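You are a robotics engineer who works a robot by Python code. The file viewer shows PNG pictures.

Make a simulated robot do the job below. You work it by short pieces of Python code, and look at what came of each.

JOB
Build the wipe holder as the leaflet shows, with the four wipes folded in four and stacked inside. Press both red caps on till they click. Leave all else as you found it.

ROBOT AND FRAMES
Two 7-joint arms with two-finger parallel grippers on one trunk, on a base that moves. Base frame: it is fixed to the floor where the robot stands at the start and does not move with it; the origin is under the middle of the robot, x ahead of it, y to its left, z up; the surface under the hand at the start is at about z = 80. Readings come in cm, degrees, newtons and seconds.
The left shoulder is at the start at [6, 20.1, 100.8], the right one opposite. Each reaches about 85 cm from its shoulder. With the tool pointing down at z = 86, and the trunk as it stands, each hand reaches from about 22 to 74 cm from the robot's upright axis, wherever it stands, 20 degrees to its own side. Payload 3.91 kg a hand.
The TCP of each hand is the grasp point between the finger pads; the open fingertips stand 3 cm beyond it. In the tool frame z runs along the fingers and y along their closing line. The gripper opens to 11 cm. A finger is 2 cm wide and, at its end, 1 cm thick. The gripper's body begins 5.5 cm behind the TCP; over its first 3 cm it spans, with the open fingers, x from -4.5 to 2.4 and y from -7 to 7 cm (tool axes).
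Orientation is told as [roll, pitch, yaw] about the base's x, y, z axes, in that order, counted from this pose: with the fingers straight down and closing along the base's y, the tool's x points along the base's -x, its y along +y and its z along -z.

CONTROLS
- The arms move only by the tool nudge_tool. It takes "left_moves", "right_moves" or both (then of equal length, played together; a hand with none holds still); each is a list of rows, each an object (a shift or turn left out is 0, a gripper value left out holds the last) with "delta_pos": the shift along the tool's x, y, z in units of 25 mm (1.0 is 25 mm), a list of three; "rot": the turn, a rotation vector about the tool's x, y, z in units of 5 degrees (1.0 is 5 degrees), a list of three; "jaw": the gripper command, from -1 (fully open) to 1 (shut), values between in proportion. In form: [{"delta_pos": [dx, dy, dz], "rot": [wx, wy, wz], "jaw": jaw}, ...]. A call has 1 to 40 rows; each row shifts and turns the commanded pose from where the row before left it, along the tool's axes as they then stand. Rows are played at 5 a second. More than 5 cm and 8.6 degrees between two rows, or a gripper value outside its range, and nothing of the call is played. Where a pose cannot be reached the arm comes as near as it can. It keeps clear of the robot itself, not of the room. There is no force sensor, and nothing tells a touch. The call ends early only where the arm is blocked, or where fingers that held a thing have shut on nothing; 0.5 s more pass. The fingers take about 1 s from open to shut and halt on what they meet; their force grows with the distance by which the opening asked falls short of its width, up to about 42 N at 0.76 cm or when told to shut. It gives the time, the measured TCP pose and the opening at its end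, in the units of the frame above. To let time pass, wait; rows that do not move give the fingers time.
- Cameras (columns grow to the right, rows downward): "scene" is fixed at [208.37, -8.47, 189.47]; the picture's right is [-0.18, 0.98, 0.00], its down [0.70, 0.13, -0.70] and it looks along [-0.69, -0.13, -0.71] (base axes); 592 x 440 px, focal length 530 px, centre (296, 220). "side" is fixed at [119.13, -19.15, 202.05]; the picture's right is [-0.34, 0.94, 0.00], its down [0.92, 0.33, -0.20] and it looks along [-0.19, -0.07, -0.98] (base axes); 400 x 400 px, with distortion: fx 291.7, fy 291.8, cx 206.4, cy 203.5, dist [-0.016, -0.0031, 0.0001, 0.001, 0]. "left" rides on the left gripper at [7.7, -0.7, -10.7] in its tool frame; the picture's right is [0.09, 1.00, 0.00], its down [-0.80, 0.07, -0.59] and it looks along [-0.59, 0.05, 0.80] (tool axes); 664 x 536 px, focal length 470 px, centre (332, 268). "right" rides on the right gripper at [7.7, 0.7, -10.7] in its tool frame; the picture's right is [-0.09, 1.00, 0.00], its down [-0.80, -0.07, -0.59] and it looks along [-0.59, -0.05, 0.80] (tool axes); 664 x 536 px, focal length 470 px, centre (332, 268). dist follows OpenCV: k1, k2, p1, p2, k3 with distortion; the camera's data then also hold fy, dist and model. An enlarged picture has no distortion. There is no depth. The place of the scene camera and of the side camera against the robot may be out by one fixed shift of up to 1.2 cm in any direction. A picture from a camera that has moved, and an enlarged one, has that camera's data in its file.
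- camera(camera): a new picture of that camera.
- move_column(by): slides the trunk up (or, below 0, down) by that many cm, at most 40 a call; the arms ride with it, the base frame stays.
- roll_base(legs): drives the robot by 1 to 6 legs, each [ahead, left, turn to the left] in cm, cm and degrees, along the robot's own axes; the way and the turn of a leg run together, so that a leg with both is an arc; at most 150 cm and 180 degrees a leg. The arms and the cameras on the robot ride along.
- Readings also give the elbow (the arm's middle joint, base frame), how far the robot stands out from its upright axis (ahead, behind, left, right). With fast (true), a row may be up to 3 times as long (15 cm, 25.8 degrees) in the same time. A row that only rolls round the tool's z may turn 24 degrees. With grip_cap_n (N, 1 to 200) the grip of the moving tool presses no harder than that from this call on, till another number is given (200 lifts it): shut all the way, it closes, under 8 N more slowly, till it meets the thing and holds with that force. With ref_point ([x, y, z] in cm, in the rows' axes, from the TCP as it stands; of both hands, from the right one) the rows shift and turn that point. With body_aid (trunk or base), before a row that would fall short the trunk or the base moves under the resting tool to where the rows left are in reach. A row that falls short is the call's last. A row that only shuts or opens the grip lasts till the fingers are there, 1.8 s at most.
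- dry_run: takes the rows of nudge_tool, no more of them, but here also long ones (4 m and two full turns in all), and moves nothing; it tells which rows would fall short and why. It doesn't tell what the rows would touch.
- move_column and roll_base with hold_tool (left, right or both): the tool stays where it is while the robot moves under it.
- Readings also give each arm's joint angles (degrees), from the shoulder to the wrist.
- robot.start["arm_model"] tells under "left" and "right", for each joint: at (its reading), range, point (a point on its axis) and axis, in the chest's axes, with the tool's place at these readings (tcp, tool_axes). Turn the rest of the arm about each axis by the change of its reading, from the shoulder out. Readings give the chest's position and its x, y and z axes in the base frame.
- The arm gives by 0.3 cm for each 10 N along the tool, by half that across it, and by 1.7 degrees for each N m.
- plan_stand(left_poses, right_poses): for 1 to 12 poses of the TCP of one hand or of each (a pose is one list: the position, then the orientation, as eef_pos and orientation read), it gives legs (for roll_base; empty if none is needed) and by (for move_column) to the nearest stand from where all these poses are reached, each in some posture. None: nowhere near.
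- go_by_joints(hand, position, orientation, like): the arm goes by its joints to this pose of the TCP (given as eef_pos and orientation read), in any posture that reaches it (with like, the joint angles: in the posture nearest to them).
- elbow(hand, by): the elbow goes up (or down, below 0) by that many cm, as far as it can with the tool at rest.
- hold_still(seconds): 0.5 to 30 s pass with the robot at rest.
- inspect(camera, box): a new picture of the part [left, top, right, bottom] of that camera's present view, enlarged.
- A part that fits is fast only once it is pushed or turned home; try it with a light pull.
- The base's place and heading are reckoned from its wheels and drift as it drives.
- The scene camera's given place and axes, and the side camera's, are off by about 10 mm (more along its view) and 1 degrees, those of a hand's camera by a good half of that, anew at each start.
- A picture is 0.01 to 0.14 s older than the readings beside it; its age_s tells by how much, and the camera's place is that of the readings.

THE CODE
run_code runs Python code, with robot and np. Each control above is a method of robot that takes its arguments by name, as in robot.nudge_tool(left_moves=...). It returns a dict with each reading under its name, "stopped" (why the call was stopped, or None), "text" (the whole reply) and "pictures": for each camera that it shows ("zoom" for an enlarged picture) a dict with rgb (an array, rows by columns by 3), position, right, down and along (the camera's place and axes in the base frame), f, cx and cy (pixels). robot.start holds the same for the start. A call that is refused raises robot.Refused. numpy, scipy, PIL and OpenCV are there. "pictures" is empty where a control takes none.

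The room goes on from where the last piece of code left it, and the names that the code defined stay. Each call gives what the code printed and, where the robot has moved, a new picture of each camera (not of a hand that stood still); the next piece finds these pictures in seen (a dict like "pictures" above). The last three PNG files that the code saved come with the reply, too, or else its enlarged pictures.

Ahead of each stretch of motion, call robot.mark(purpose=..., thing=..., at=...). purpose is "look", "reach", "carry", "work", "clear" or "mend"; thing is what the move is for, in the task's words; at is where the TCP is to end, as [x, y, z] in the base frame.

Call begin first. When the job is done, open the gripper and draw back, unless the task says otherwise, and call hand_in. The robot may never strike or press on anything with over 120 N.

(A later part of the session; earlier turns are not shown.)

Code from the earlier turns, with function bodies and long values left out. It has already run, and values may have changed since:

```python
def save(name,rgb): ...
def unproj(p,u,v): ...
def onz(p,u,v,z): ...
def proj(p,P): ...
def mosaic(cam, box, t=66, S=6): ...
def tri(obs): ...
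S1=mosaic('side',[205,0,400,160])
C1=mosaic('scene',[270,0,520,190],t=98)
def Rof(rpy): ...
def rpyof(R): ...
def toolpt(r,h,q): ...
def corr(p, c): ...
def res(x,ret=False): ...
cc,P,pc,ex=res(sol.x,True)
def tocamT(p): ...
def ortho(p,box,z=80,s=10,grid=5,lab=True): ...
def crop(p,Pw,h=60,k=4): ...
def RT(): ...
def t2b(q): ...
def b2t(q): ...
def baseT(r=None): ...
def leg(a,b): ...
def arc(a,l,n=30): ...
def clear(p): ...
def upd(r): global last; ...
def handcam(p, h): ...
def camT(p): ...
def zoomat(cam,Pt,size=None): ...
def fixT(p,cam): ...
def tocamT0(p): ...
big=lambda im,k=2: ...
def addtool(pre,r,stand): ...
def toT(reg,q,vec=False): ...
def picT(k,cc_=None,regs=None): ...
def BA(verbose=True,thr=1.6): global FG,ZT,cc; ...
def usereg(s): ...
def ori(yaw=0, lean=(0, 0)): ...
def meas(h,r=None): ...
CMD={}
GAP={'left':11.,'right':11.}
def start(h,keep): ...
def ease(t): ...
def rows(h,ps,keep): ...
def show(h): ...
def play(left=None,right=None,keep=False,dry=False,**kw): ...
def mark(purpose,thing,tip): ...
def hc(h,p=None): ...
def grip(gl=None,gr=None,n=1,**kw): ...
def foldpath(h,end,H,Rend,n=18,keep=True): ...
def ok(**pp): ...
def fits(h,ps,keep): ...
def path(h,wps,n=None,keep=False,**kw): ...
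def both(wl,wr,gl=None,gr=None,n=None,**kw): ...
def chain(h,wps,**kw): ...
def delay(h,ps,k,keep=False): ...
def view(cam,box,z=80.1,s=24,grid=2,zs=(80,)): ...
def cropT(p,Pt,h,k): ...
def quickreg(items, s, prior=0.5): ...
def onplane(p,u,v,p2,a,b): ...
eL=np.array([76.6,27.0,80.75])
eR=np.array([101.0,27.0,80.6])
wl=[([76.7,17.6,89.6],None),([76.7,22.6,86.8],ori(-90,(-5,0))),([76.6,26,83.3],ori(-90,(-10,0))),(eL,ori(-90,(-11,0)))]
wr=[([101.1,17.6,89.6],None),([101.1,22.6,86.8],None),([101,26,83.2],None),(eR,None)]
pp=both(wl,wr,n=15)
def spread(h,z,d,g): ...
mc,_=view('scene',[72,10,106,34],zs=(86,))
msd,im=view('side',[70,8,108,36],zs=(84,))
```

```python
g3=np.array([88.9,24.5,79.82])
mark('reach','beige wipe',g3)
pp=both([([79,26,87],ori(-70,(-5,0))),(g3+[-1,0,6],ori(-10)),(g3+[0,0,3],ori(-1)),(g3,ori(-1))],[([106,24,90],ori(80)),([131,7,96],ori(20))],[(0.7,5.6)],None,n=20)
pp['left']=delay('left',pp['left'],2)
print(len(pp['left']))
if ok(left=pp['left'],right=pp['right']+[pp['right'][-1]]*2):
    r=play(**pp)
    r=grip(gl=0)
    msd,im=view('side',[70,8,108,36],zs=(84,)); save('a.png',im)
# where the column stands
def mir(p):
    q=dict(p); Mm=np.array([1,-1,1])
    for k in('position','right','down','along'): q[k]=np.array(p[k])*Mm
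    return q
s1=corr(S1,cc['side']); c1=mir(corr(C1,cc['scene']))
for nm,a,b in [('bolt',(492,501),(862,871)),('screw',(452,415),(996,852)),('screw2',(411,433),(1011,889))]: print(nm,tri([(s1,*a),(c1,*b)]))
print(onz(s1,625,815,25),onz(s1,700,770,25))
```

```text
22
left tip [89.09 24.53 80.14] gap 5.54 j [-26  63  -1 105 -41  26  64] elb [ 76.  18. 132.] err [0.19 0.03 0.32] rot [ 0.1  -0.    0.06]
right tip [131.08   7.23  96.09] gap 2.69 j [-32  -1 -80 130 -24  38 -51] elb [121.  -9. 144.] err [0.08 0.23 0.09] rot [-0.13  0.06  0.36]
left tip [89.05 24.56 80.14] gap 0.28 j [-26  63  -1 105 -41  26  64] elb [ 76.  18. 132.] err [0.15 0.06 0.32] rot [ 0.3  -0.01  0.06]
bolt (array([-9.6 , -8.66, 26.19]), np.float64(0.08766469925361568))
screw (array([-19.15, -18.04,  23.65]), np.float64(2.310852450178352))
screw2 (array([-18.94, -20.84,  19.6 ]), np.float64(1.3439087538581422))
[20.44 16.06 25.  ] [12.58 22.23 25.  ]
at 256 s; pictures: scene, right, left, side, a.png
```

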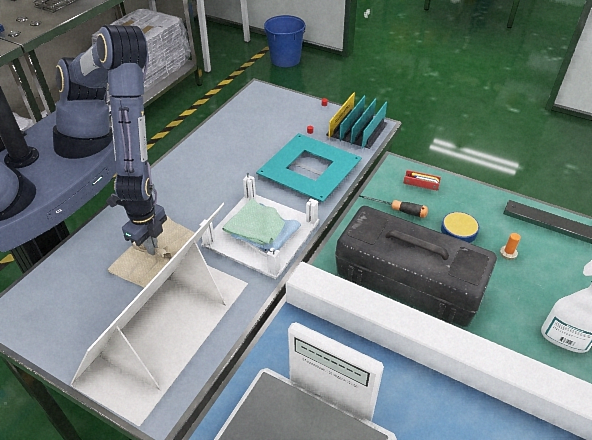

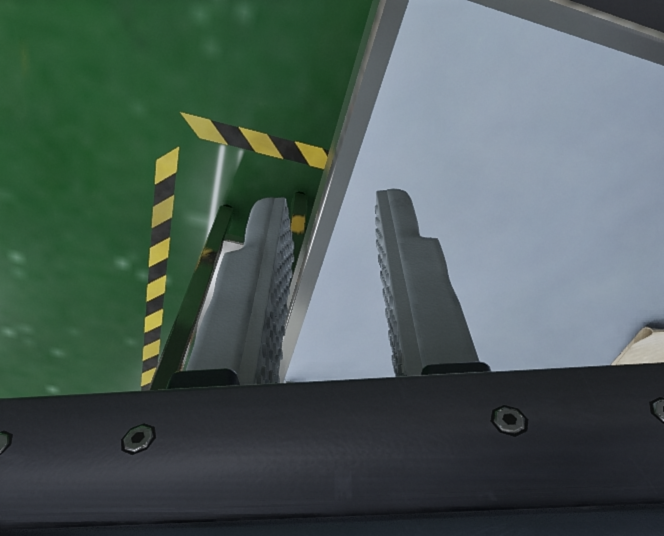

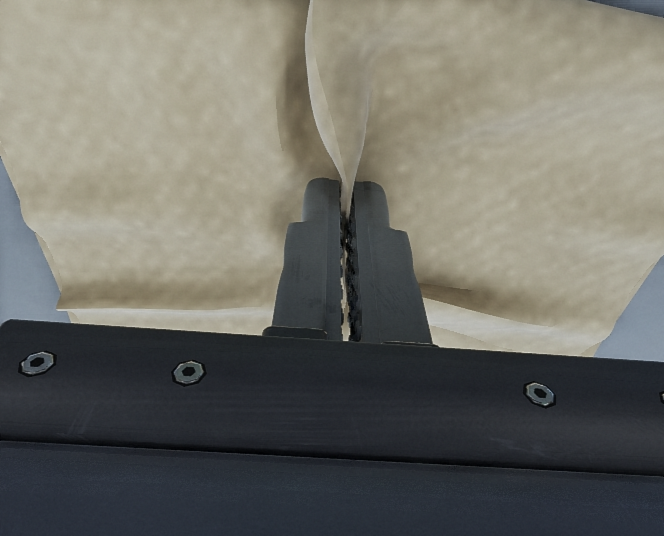

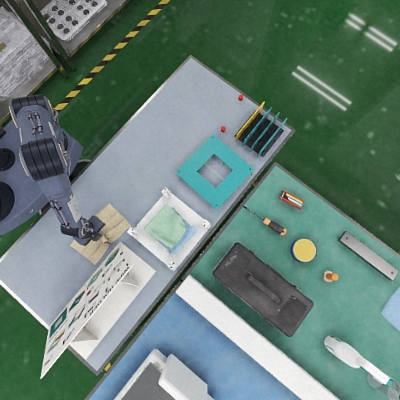

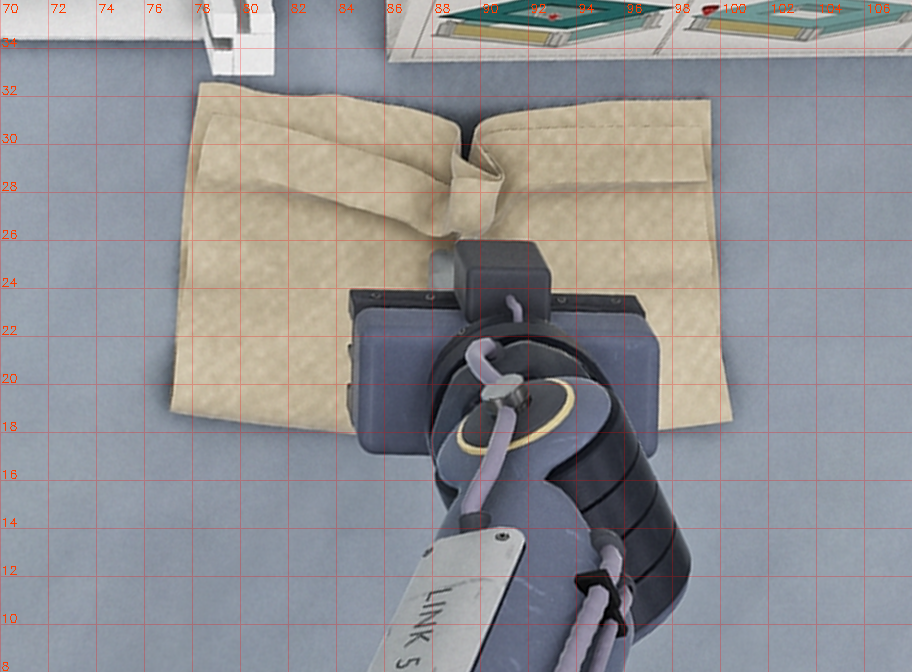

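```python
mark('carry','beige wipe',[69.3,51.5,85.5])
r=play(left=path('left',[([88.9,24,86],None),([86,24,98],ori(-12))],n=11,keep=True),keep=True)
mc,_=view('scene',[76,14,96,34],zs=(102,)); save('b.png',big(mc['rgb'],1.3))
msd,im=view('side',[76,14,96,34],zs=(102,)); save('a.png',big(msd['rgb'],1.3))
```

```text
left tip [85.99 23.98 98.  ] gap 0.28 j [-22  35  11 109 -31  51  42] elb [ 66.   9. 141.] err [-0.01 -0.02  0.  ] rot [ 0.24  0.15 -0.14]
at 260 s; pictures: scene, left, side, b.png, a.png
```

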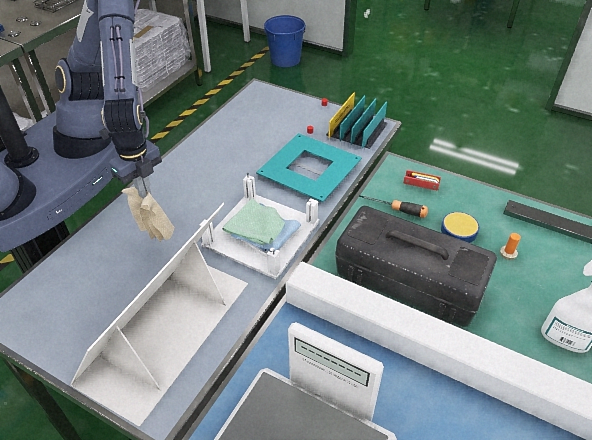

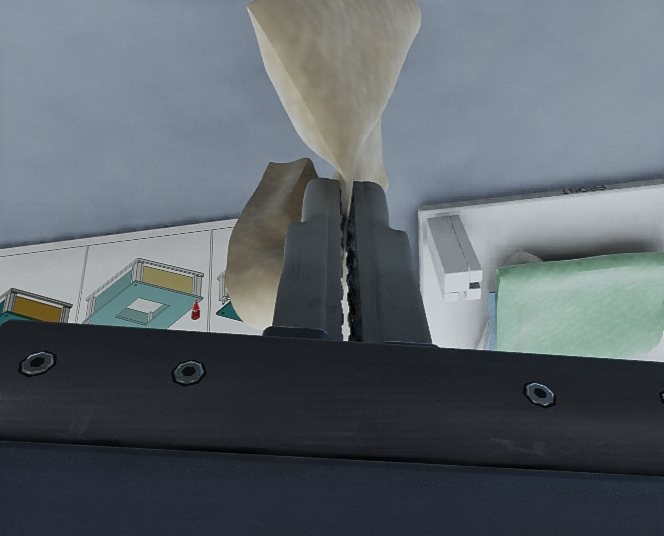

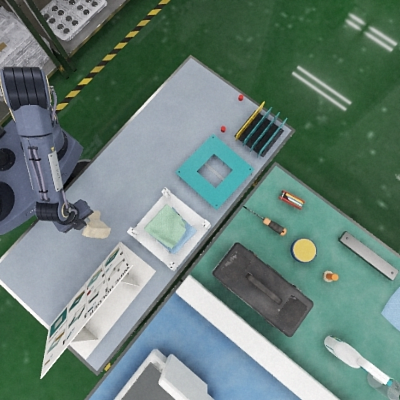

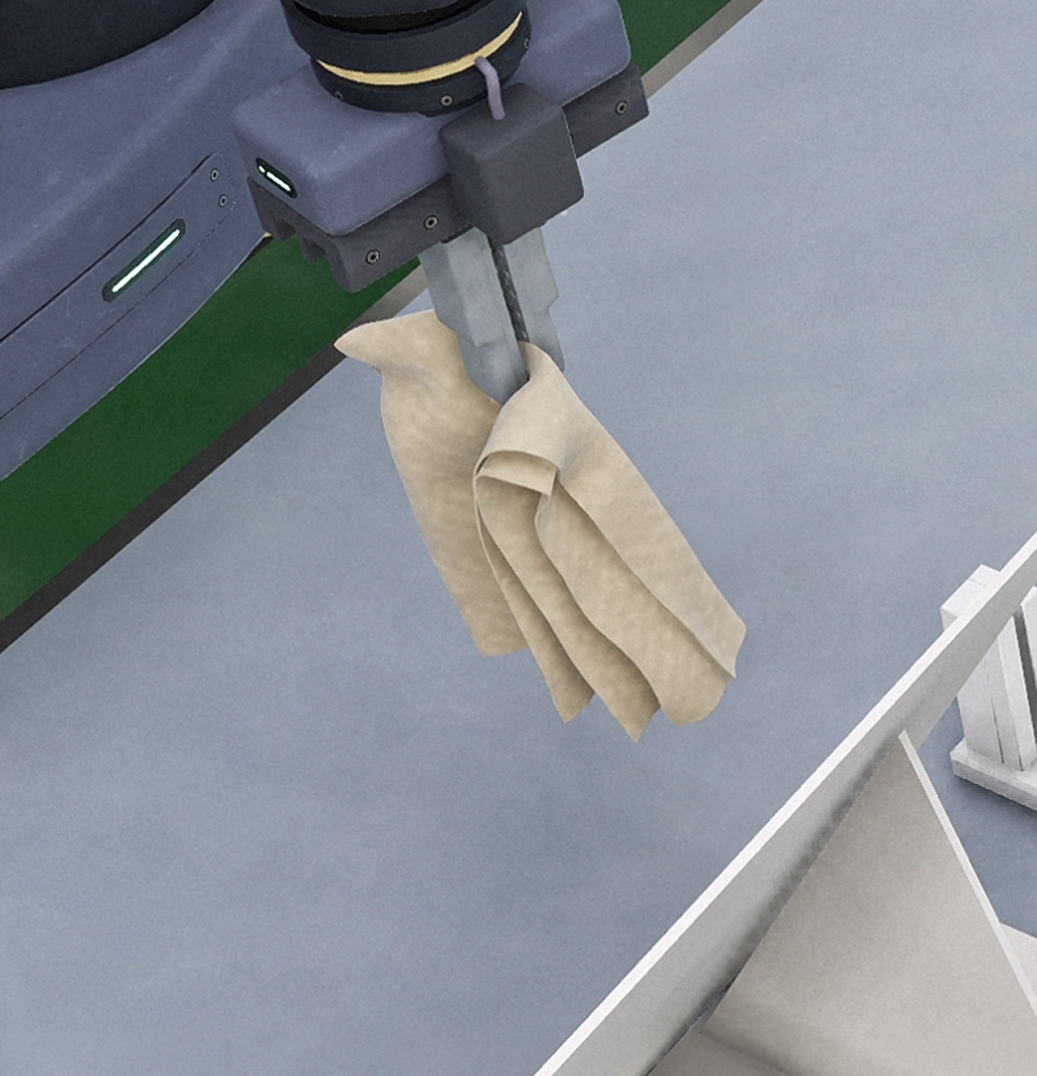

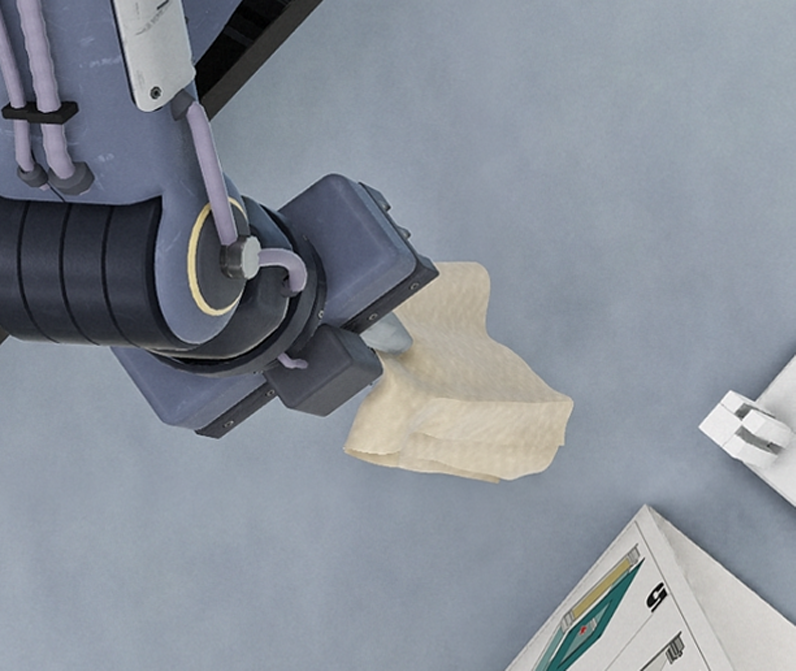

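```python
pp=path('left',[([77,30,103],ori(-50)),([70,38,103],ori(-85)),([69.3,40.2,98.6],ori(-90,(0,3))),([69.3,42,95.8],ori(-90,(0,15))),([69.3,46.8,93.2],ori(-90,(0,14)))],n=25)
if ok(left=pp):
    r=play(left=pp)
    mc,_=view('scene',[56,33,82,60],zs=(96,)); save('b.png',big(mc['rgb'],1.1))
    msd,im=view('side',[54,30,84,62],z=85,zs=(81,95)); save('a.png',im)
```

```text
left tip [69.26 46.77 93.05] gap 0.28 j [  5  69  20  40 -37  90 -77] elb [ 62.  23. 123.] err [-0.04 -0.03 -0.15] rot [ 0.   -0.3   0.26]
at 266 s; pictures: scene, left, side, b.png, a.png
```

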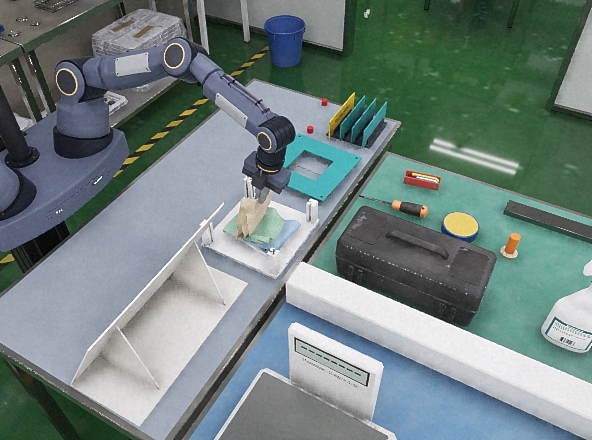

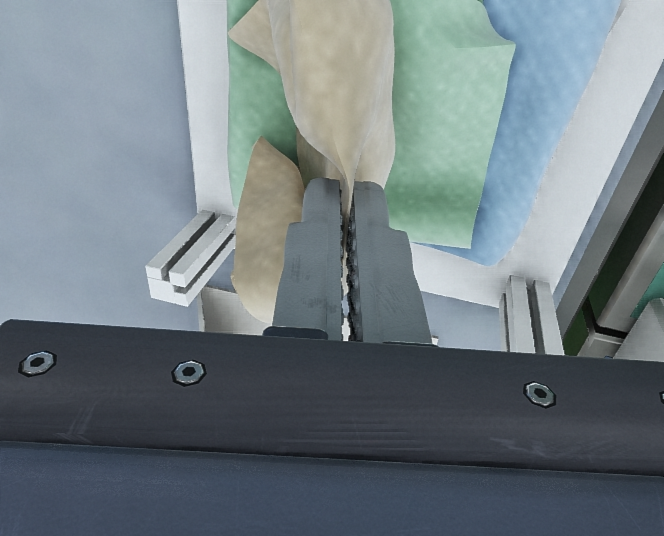

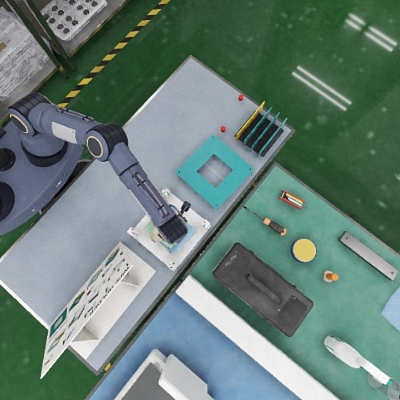

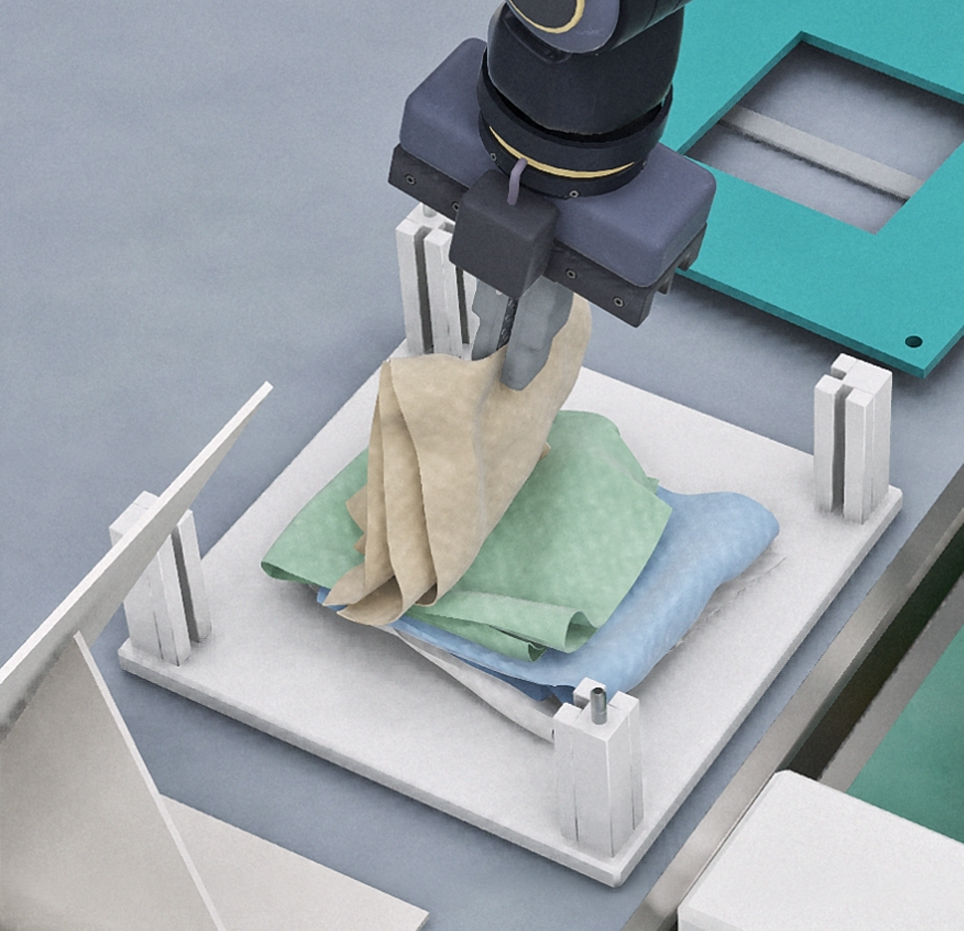

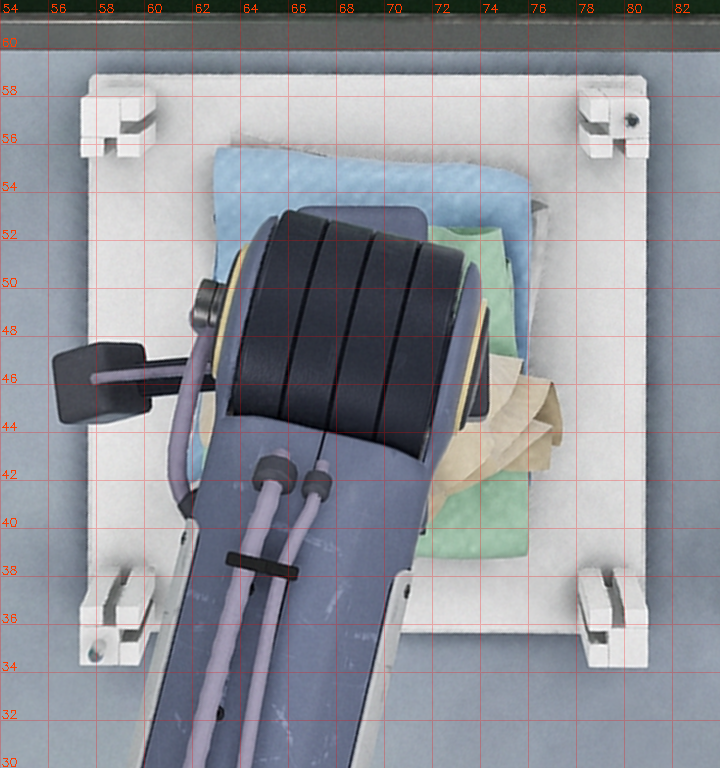

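```python
pp=path('left',[([69.1,50.3,90],ori(-88,(0,7))),([69.0,51.8,87.3],ori(-86,(0,4))),([69.0,52.0,85.5],ori(-86,(0,4)))],n=10)
if ok(left=pp):
    r=play(left=pp)
    mc,_=view('scene',[56,33,82,60],zs=(92,)); save('b.png',big(mc['rgb'],1.1))
    msd,im=view('side',[54,30,84,62],z=85,zs=(81,95)); save('a.png',im)
```

```text
left tip [68.98 52.01 85.54] gap 0.28 j [  6  78  18  33 -39  77 -76] elb [ 63.  24. 118.] err [-0.02  0.01  0.04] rot [-0.02  0.12 -0.13]
at 269 s; pictures: scene, left, side, b.png, a.png
```

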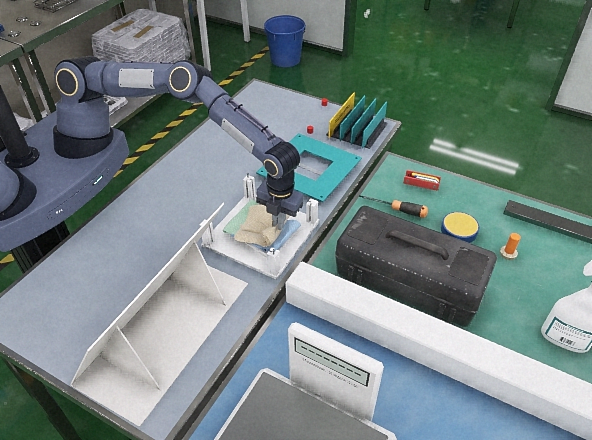

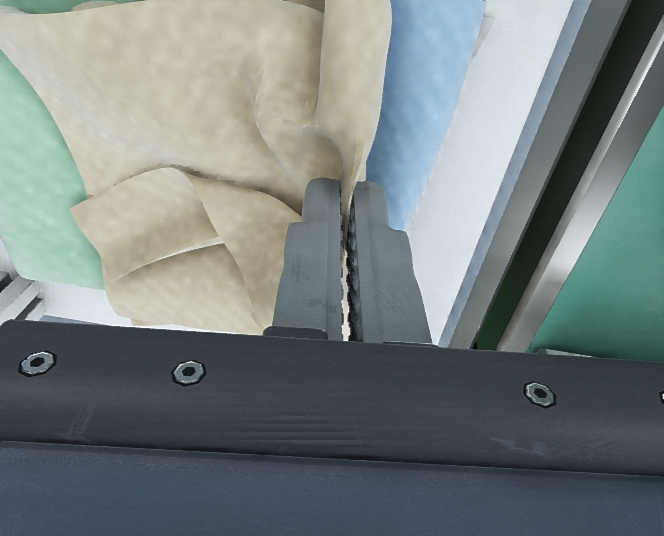

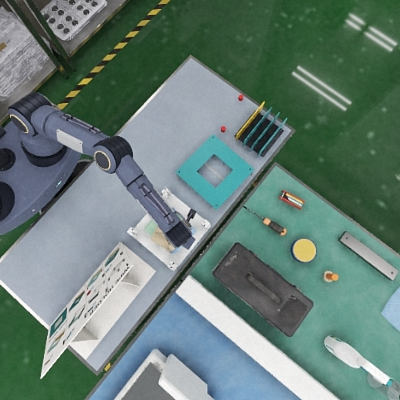

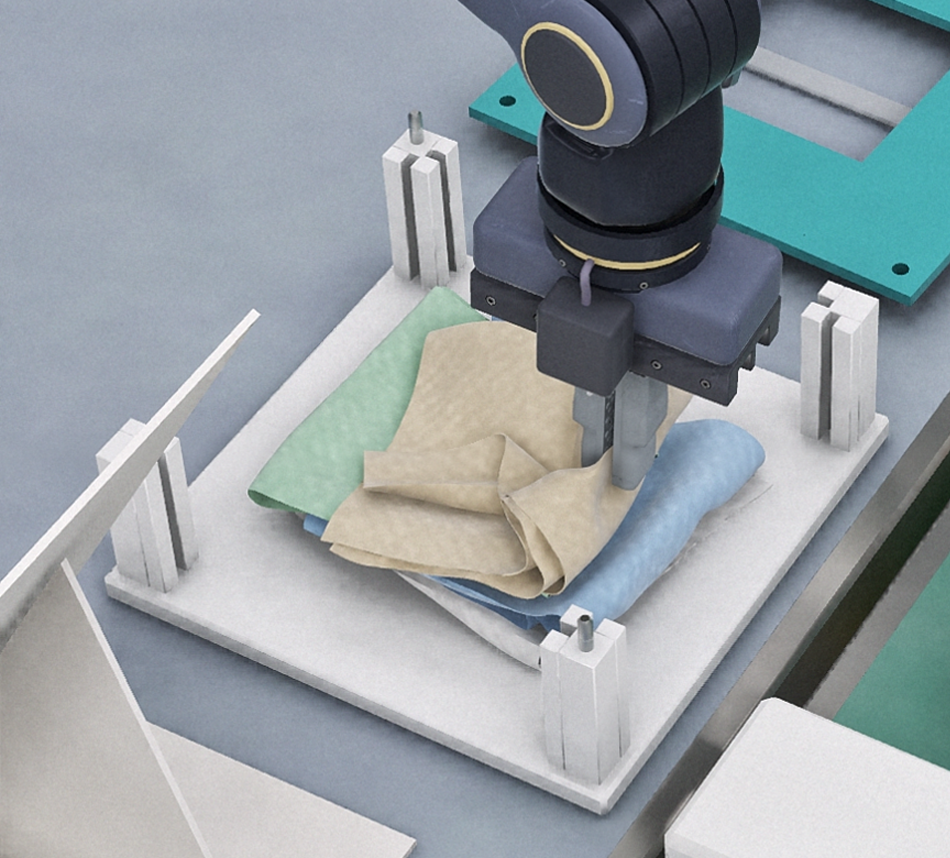

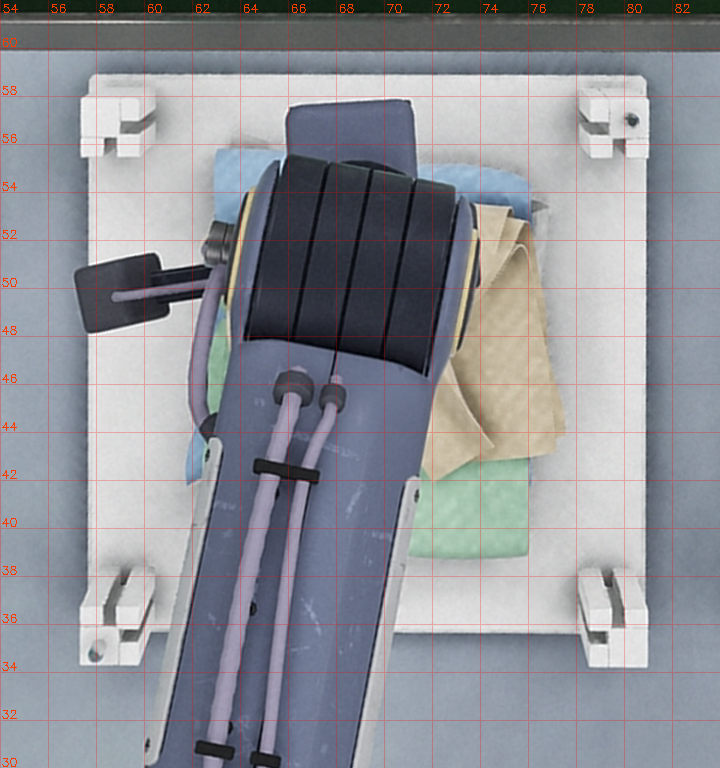

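```python
mark('mend','beige wipe',[69,43.5,85.7])
pp=path('left',[([69.0,50.5,90],ori(-88,(0,2))),([69.0,49.5,97],ori(-90,(0,-2))),([69.0,53.8,99],ori(-90,(0,-7)))],n=14)
if ok(left=pp):
    r=play(left=pp)
    mc,_=view('scene',[56,33,82,60],zs=(101,)); save('b.png',big(mc['rgb'],1.1))
    msd,im=view('side',[54,30,84,62],z=85,zs=(81,100)); save('a.png',im)
```

```text
left tip [68.98 53.77 98.97] gap 0.28 j [  4  62  22  44 -41  75 -76] elb [ 61.  21. 127.] err [-0.02 -0.03 -0.03] rot [-0.3   0.   -0.14]
at 273 s; pictures: scene, left, side, b.png, a.png
```

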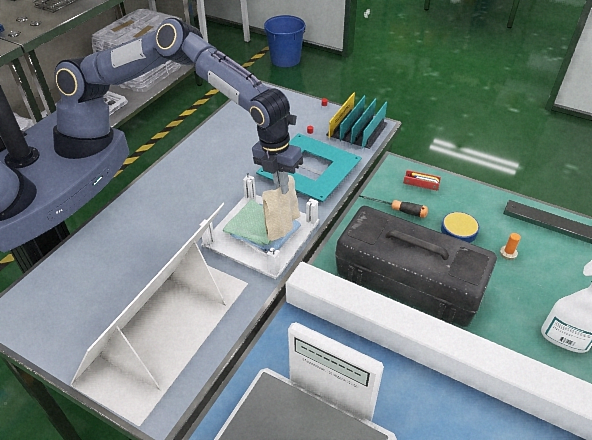

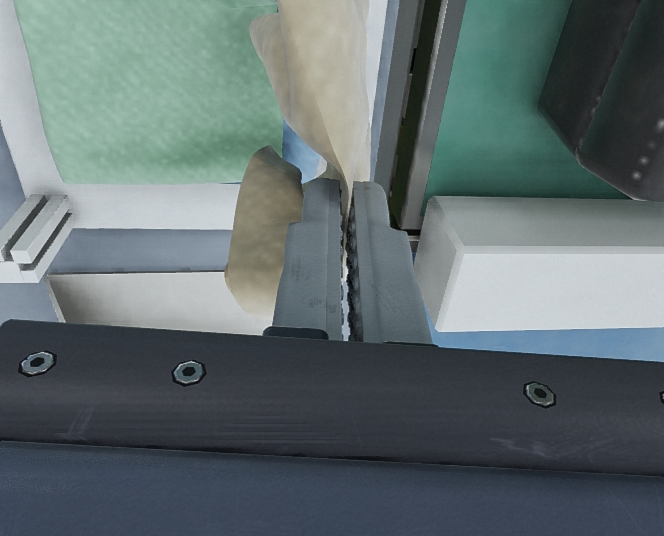

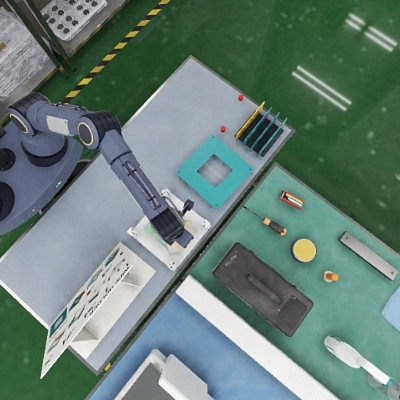

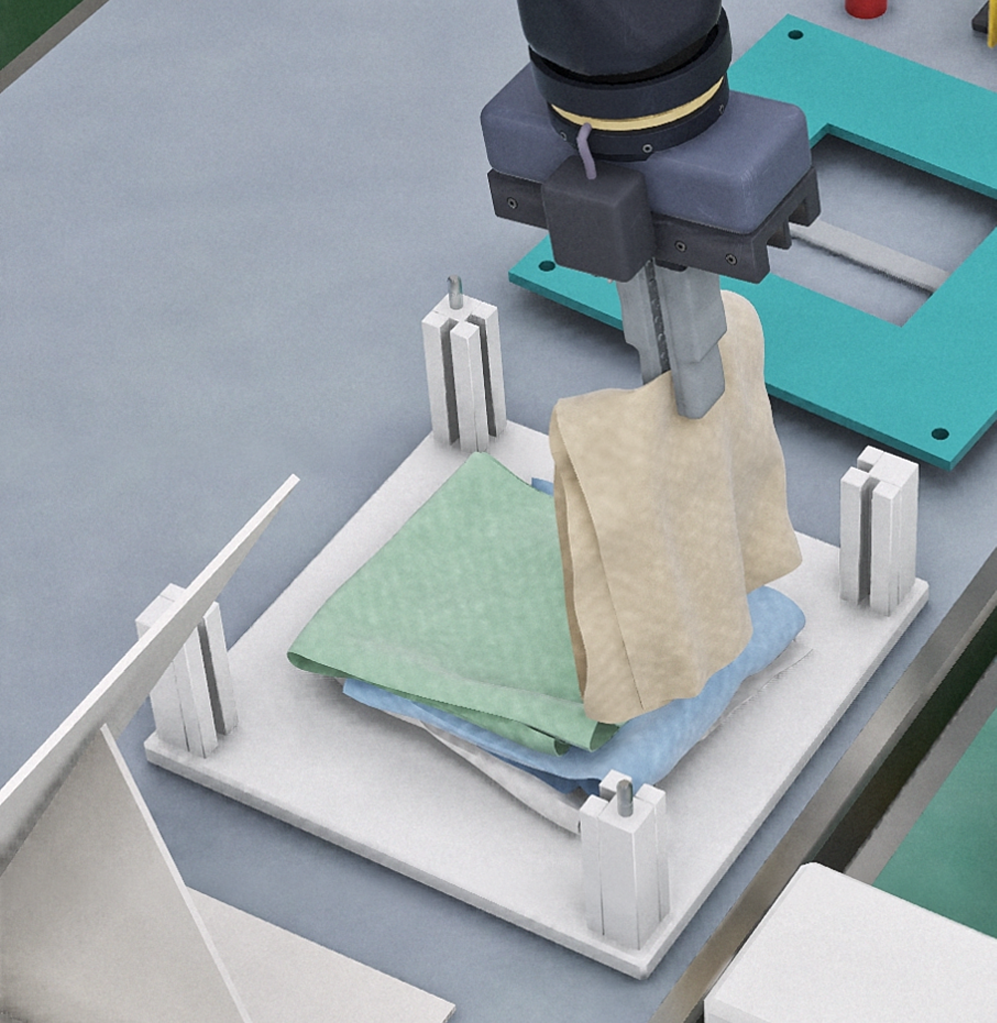

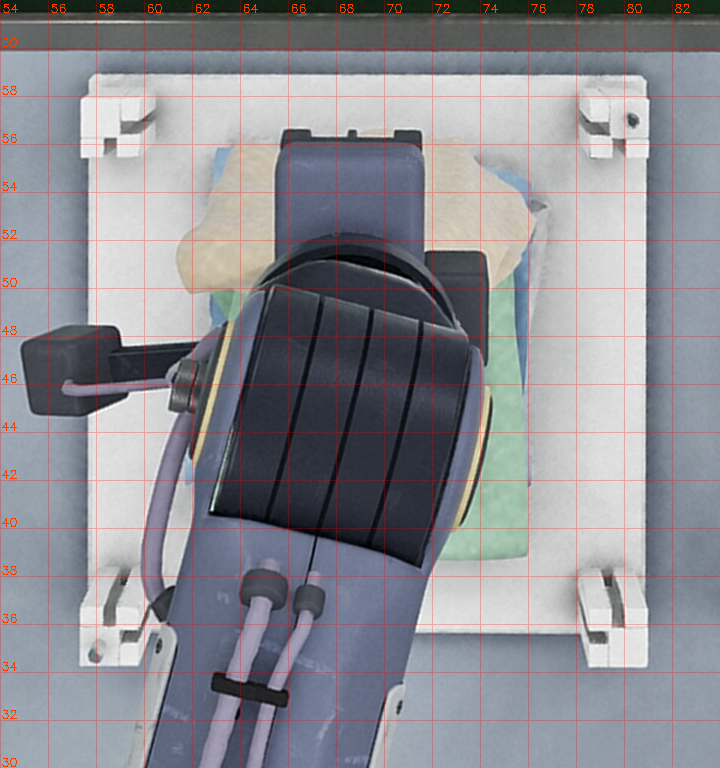

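```python
mark('carry','beige wipe',[69.3,43.3,85.3])
pp=path('left',[([69.2,53.6,96],ori(-86,(0,-9))),([69.3,49.5,93.3],ori(-83,(0,-6))),([69.3,45.6,90],ori(-82,(0,4))),([69.3,43.7,87.3],ori(-82,(0,9))),([69.3,43.2,85.3],ori(-82,(0,8)))],n=17)
if ok(left=pp):
    r=play(left=pp)
    mc,_=view('scene',[56,33,82,60],zs=(92,)); save('b.png',big(mc['rgb'],1.1))
    msd,im=view('side',[54,30,84,62],z=85,zs=(81,95)); save('a.png',im)
```

```text
left tip [69.33 43.29 85.25] gap 0.28 j [ 10  65  18  63 -40  67 -61] elb [ 59.  21. 124.] err [ 0.03  0.09 -0.05] rot [-0.09  0.08  0.14]
at 277 s; pictures: scene, left, side, b.png, a.png
```

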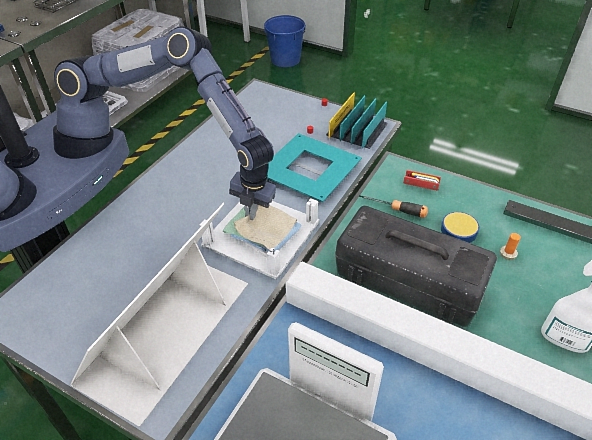

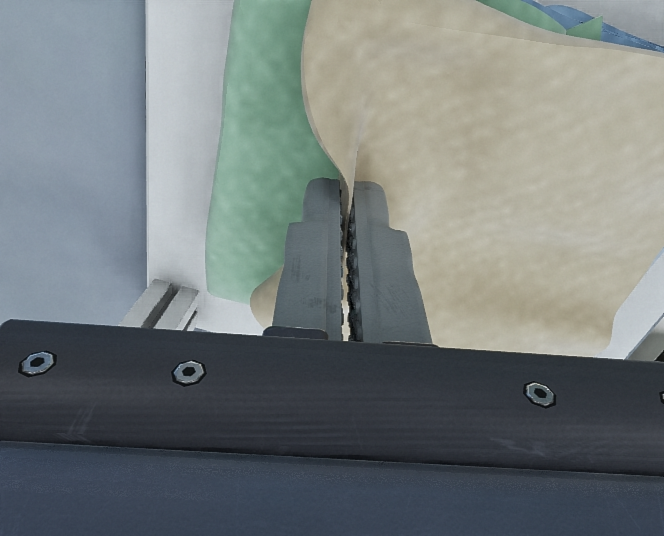

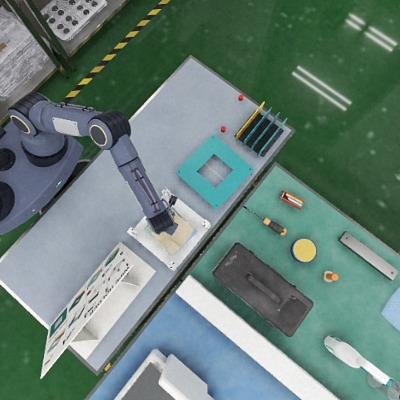

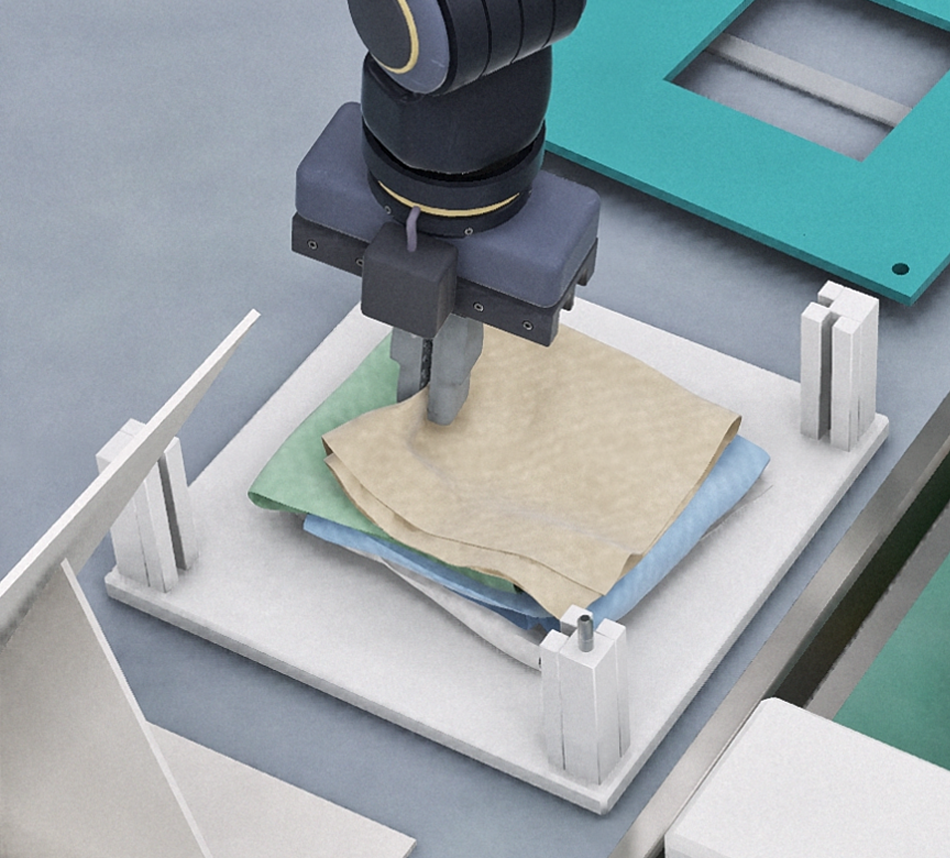

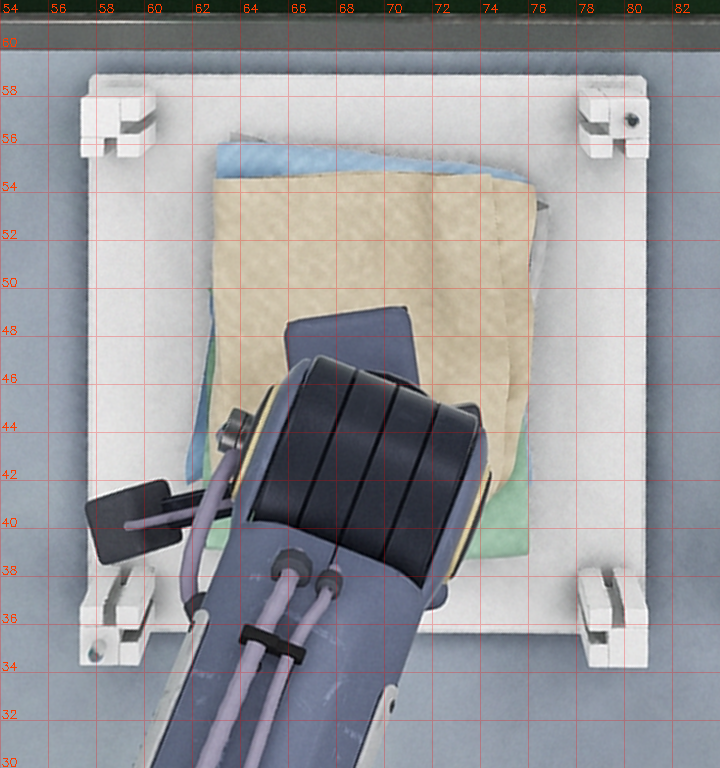

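```python
show('left'); show('right'); print(baseT()); print(CMD, GAP)
```

```text
left tip [69.33 43.29 85.25] gap 0.28 j [ 10  65  18  63 -40  67 -61] elb [ 59.  21. 124.] err [ 0.03  0.09 -0.05] rot [-0.09  0.08  0.14]
right tip [131.04   7.28  96.07] gap 2.69 j [-33  -2 -81 130 -25  38 -50] elb [121.  -9. 144.] err [0.04 0.28 0.07] rot [-0.13  0.06  0.36]
[ 89.46 -14.8   90.26]
{'left': (array([69.3, 43.2, 85.3]), array([[-0.99, -0.14, -0.  ],
       [-0.14,  0.98, -0.14],
       [ 0.02, -0.14, -0.99]])), 'right': (array([131.,   7.,  96.]), array([[ 0.34, -0.94, -0.  ],
       [-0.94, -0.34, -0.  ],
       [ 0.  ,  0.  , -1.  ]]))} {'left': np.float64(0.0), 'right': 2.7}
at 277 s; pictures: none, as the robot has not moved
```

```python
m,o=view('side',[54,31,84,62],z=84,s=28)
save('a.png',o)
m2,o2=view('scene',[54,31,84,62],z=84,s=28)
save('b.png',m2['rgb'])
save('c.png',robot.camera(camera='left')['pictures']['left']['rgb'])
```

```text
at 277 s; pictures: a.png, b.png, c.png
```

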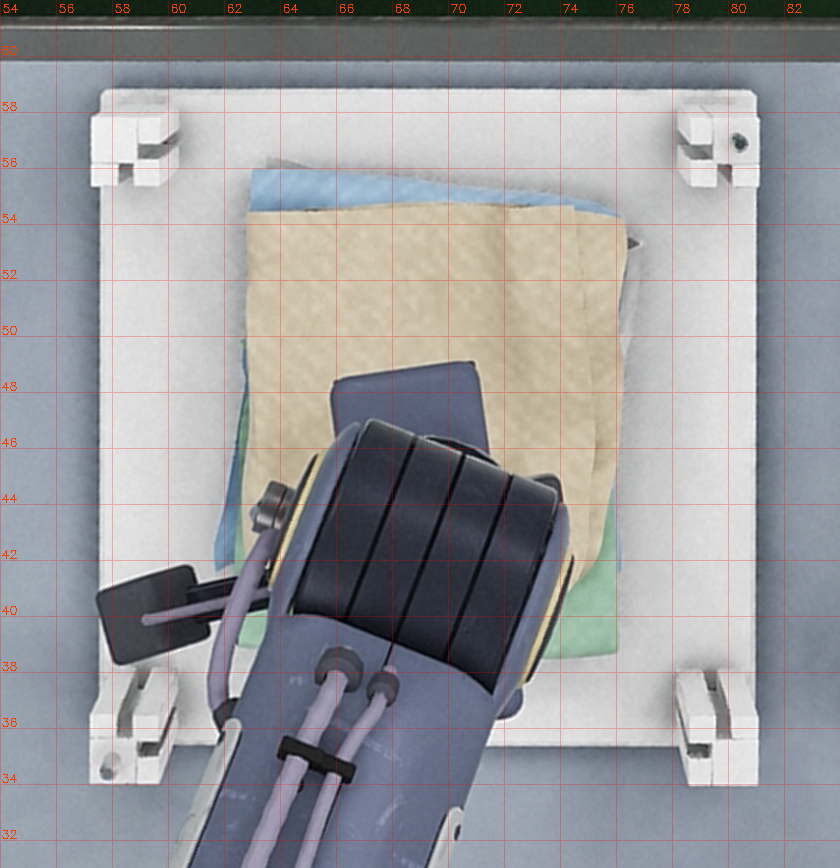

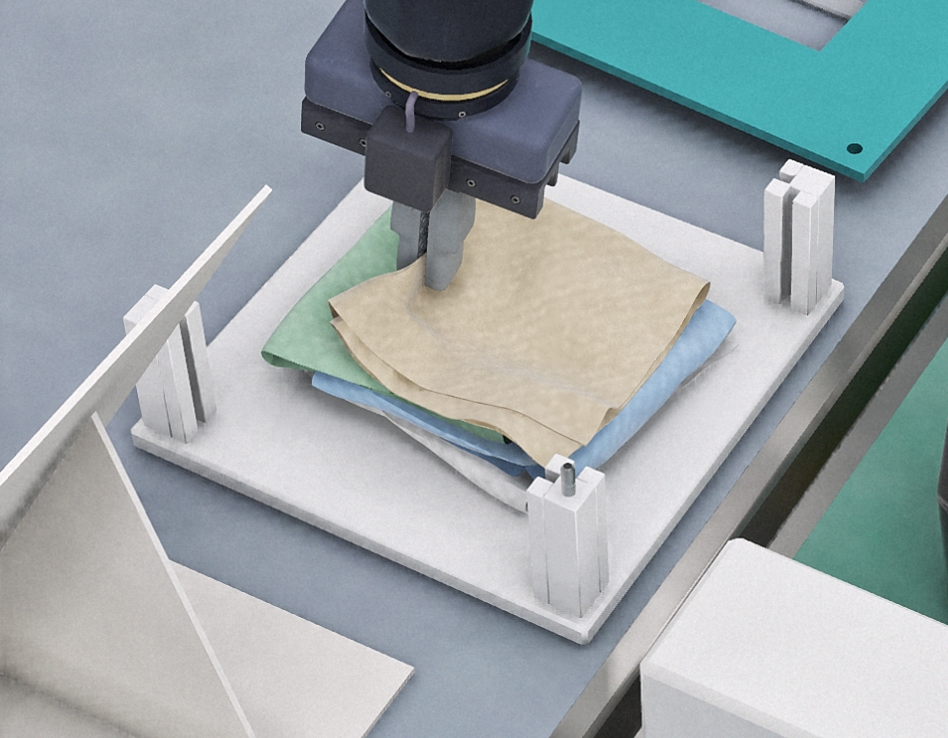

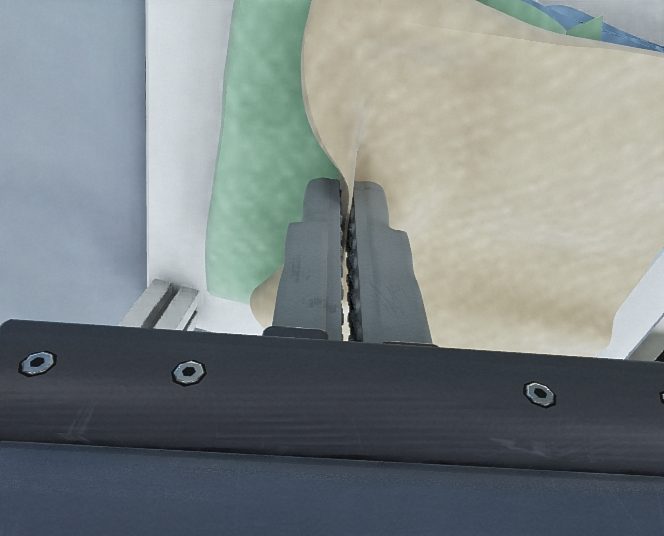

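```python
mark('clear','beige wipe',(68,38,97))
grip(gl=2.9)
pl=path('left',[((69.3,41.9,85.6),ori(-82,(0,2))),((69.3,40.6,85.9),ori(-82,(0,-5))),((69.2,39.6,89),ori(-82,(0,-5))),((68,38,97),ori(-82,(0,-3)))],keep=True,v=1.8)
print(len(pl))
if ok(left=pl,keep=True): play(left=pl,keep=True)
m,o=view('side',[54,31,84,62],z=84,s=28)
save('a.png',o)
m2,o2=view('scene',[54,31,84,62],z=84,s=28)
save('b.png',m2['rgb'])
```

```text
left tip [69.32 43.24 85.29] gap 2.87 j [ 10  65  18  64 -40  67 -60] elb [ 59.  21. 125.] err [ 0.02  0.04 -0.01] rot [0.28 0.33 0.13]
13
left tip [68.03 38.08 96.91] gap 2.87 j [ 11  39  20  90 -40  58 -55] elb [ 56.  12. 136.] err [ 0.03  0.08 -0.09] rot [ 0.04 -0.08  0.17]
at 280 s; pictures: scene, left, side, a.png, b.png
```

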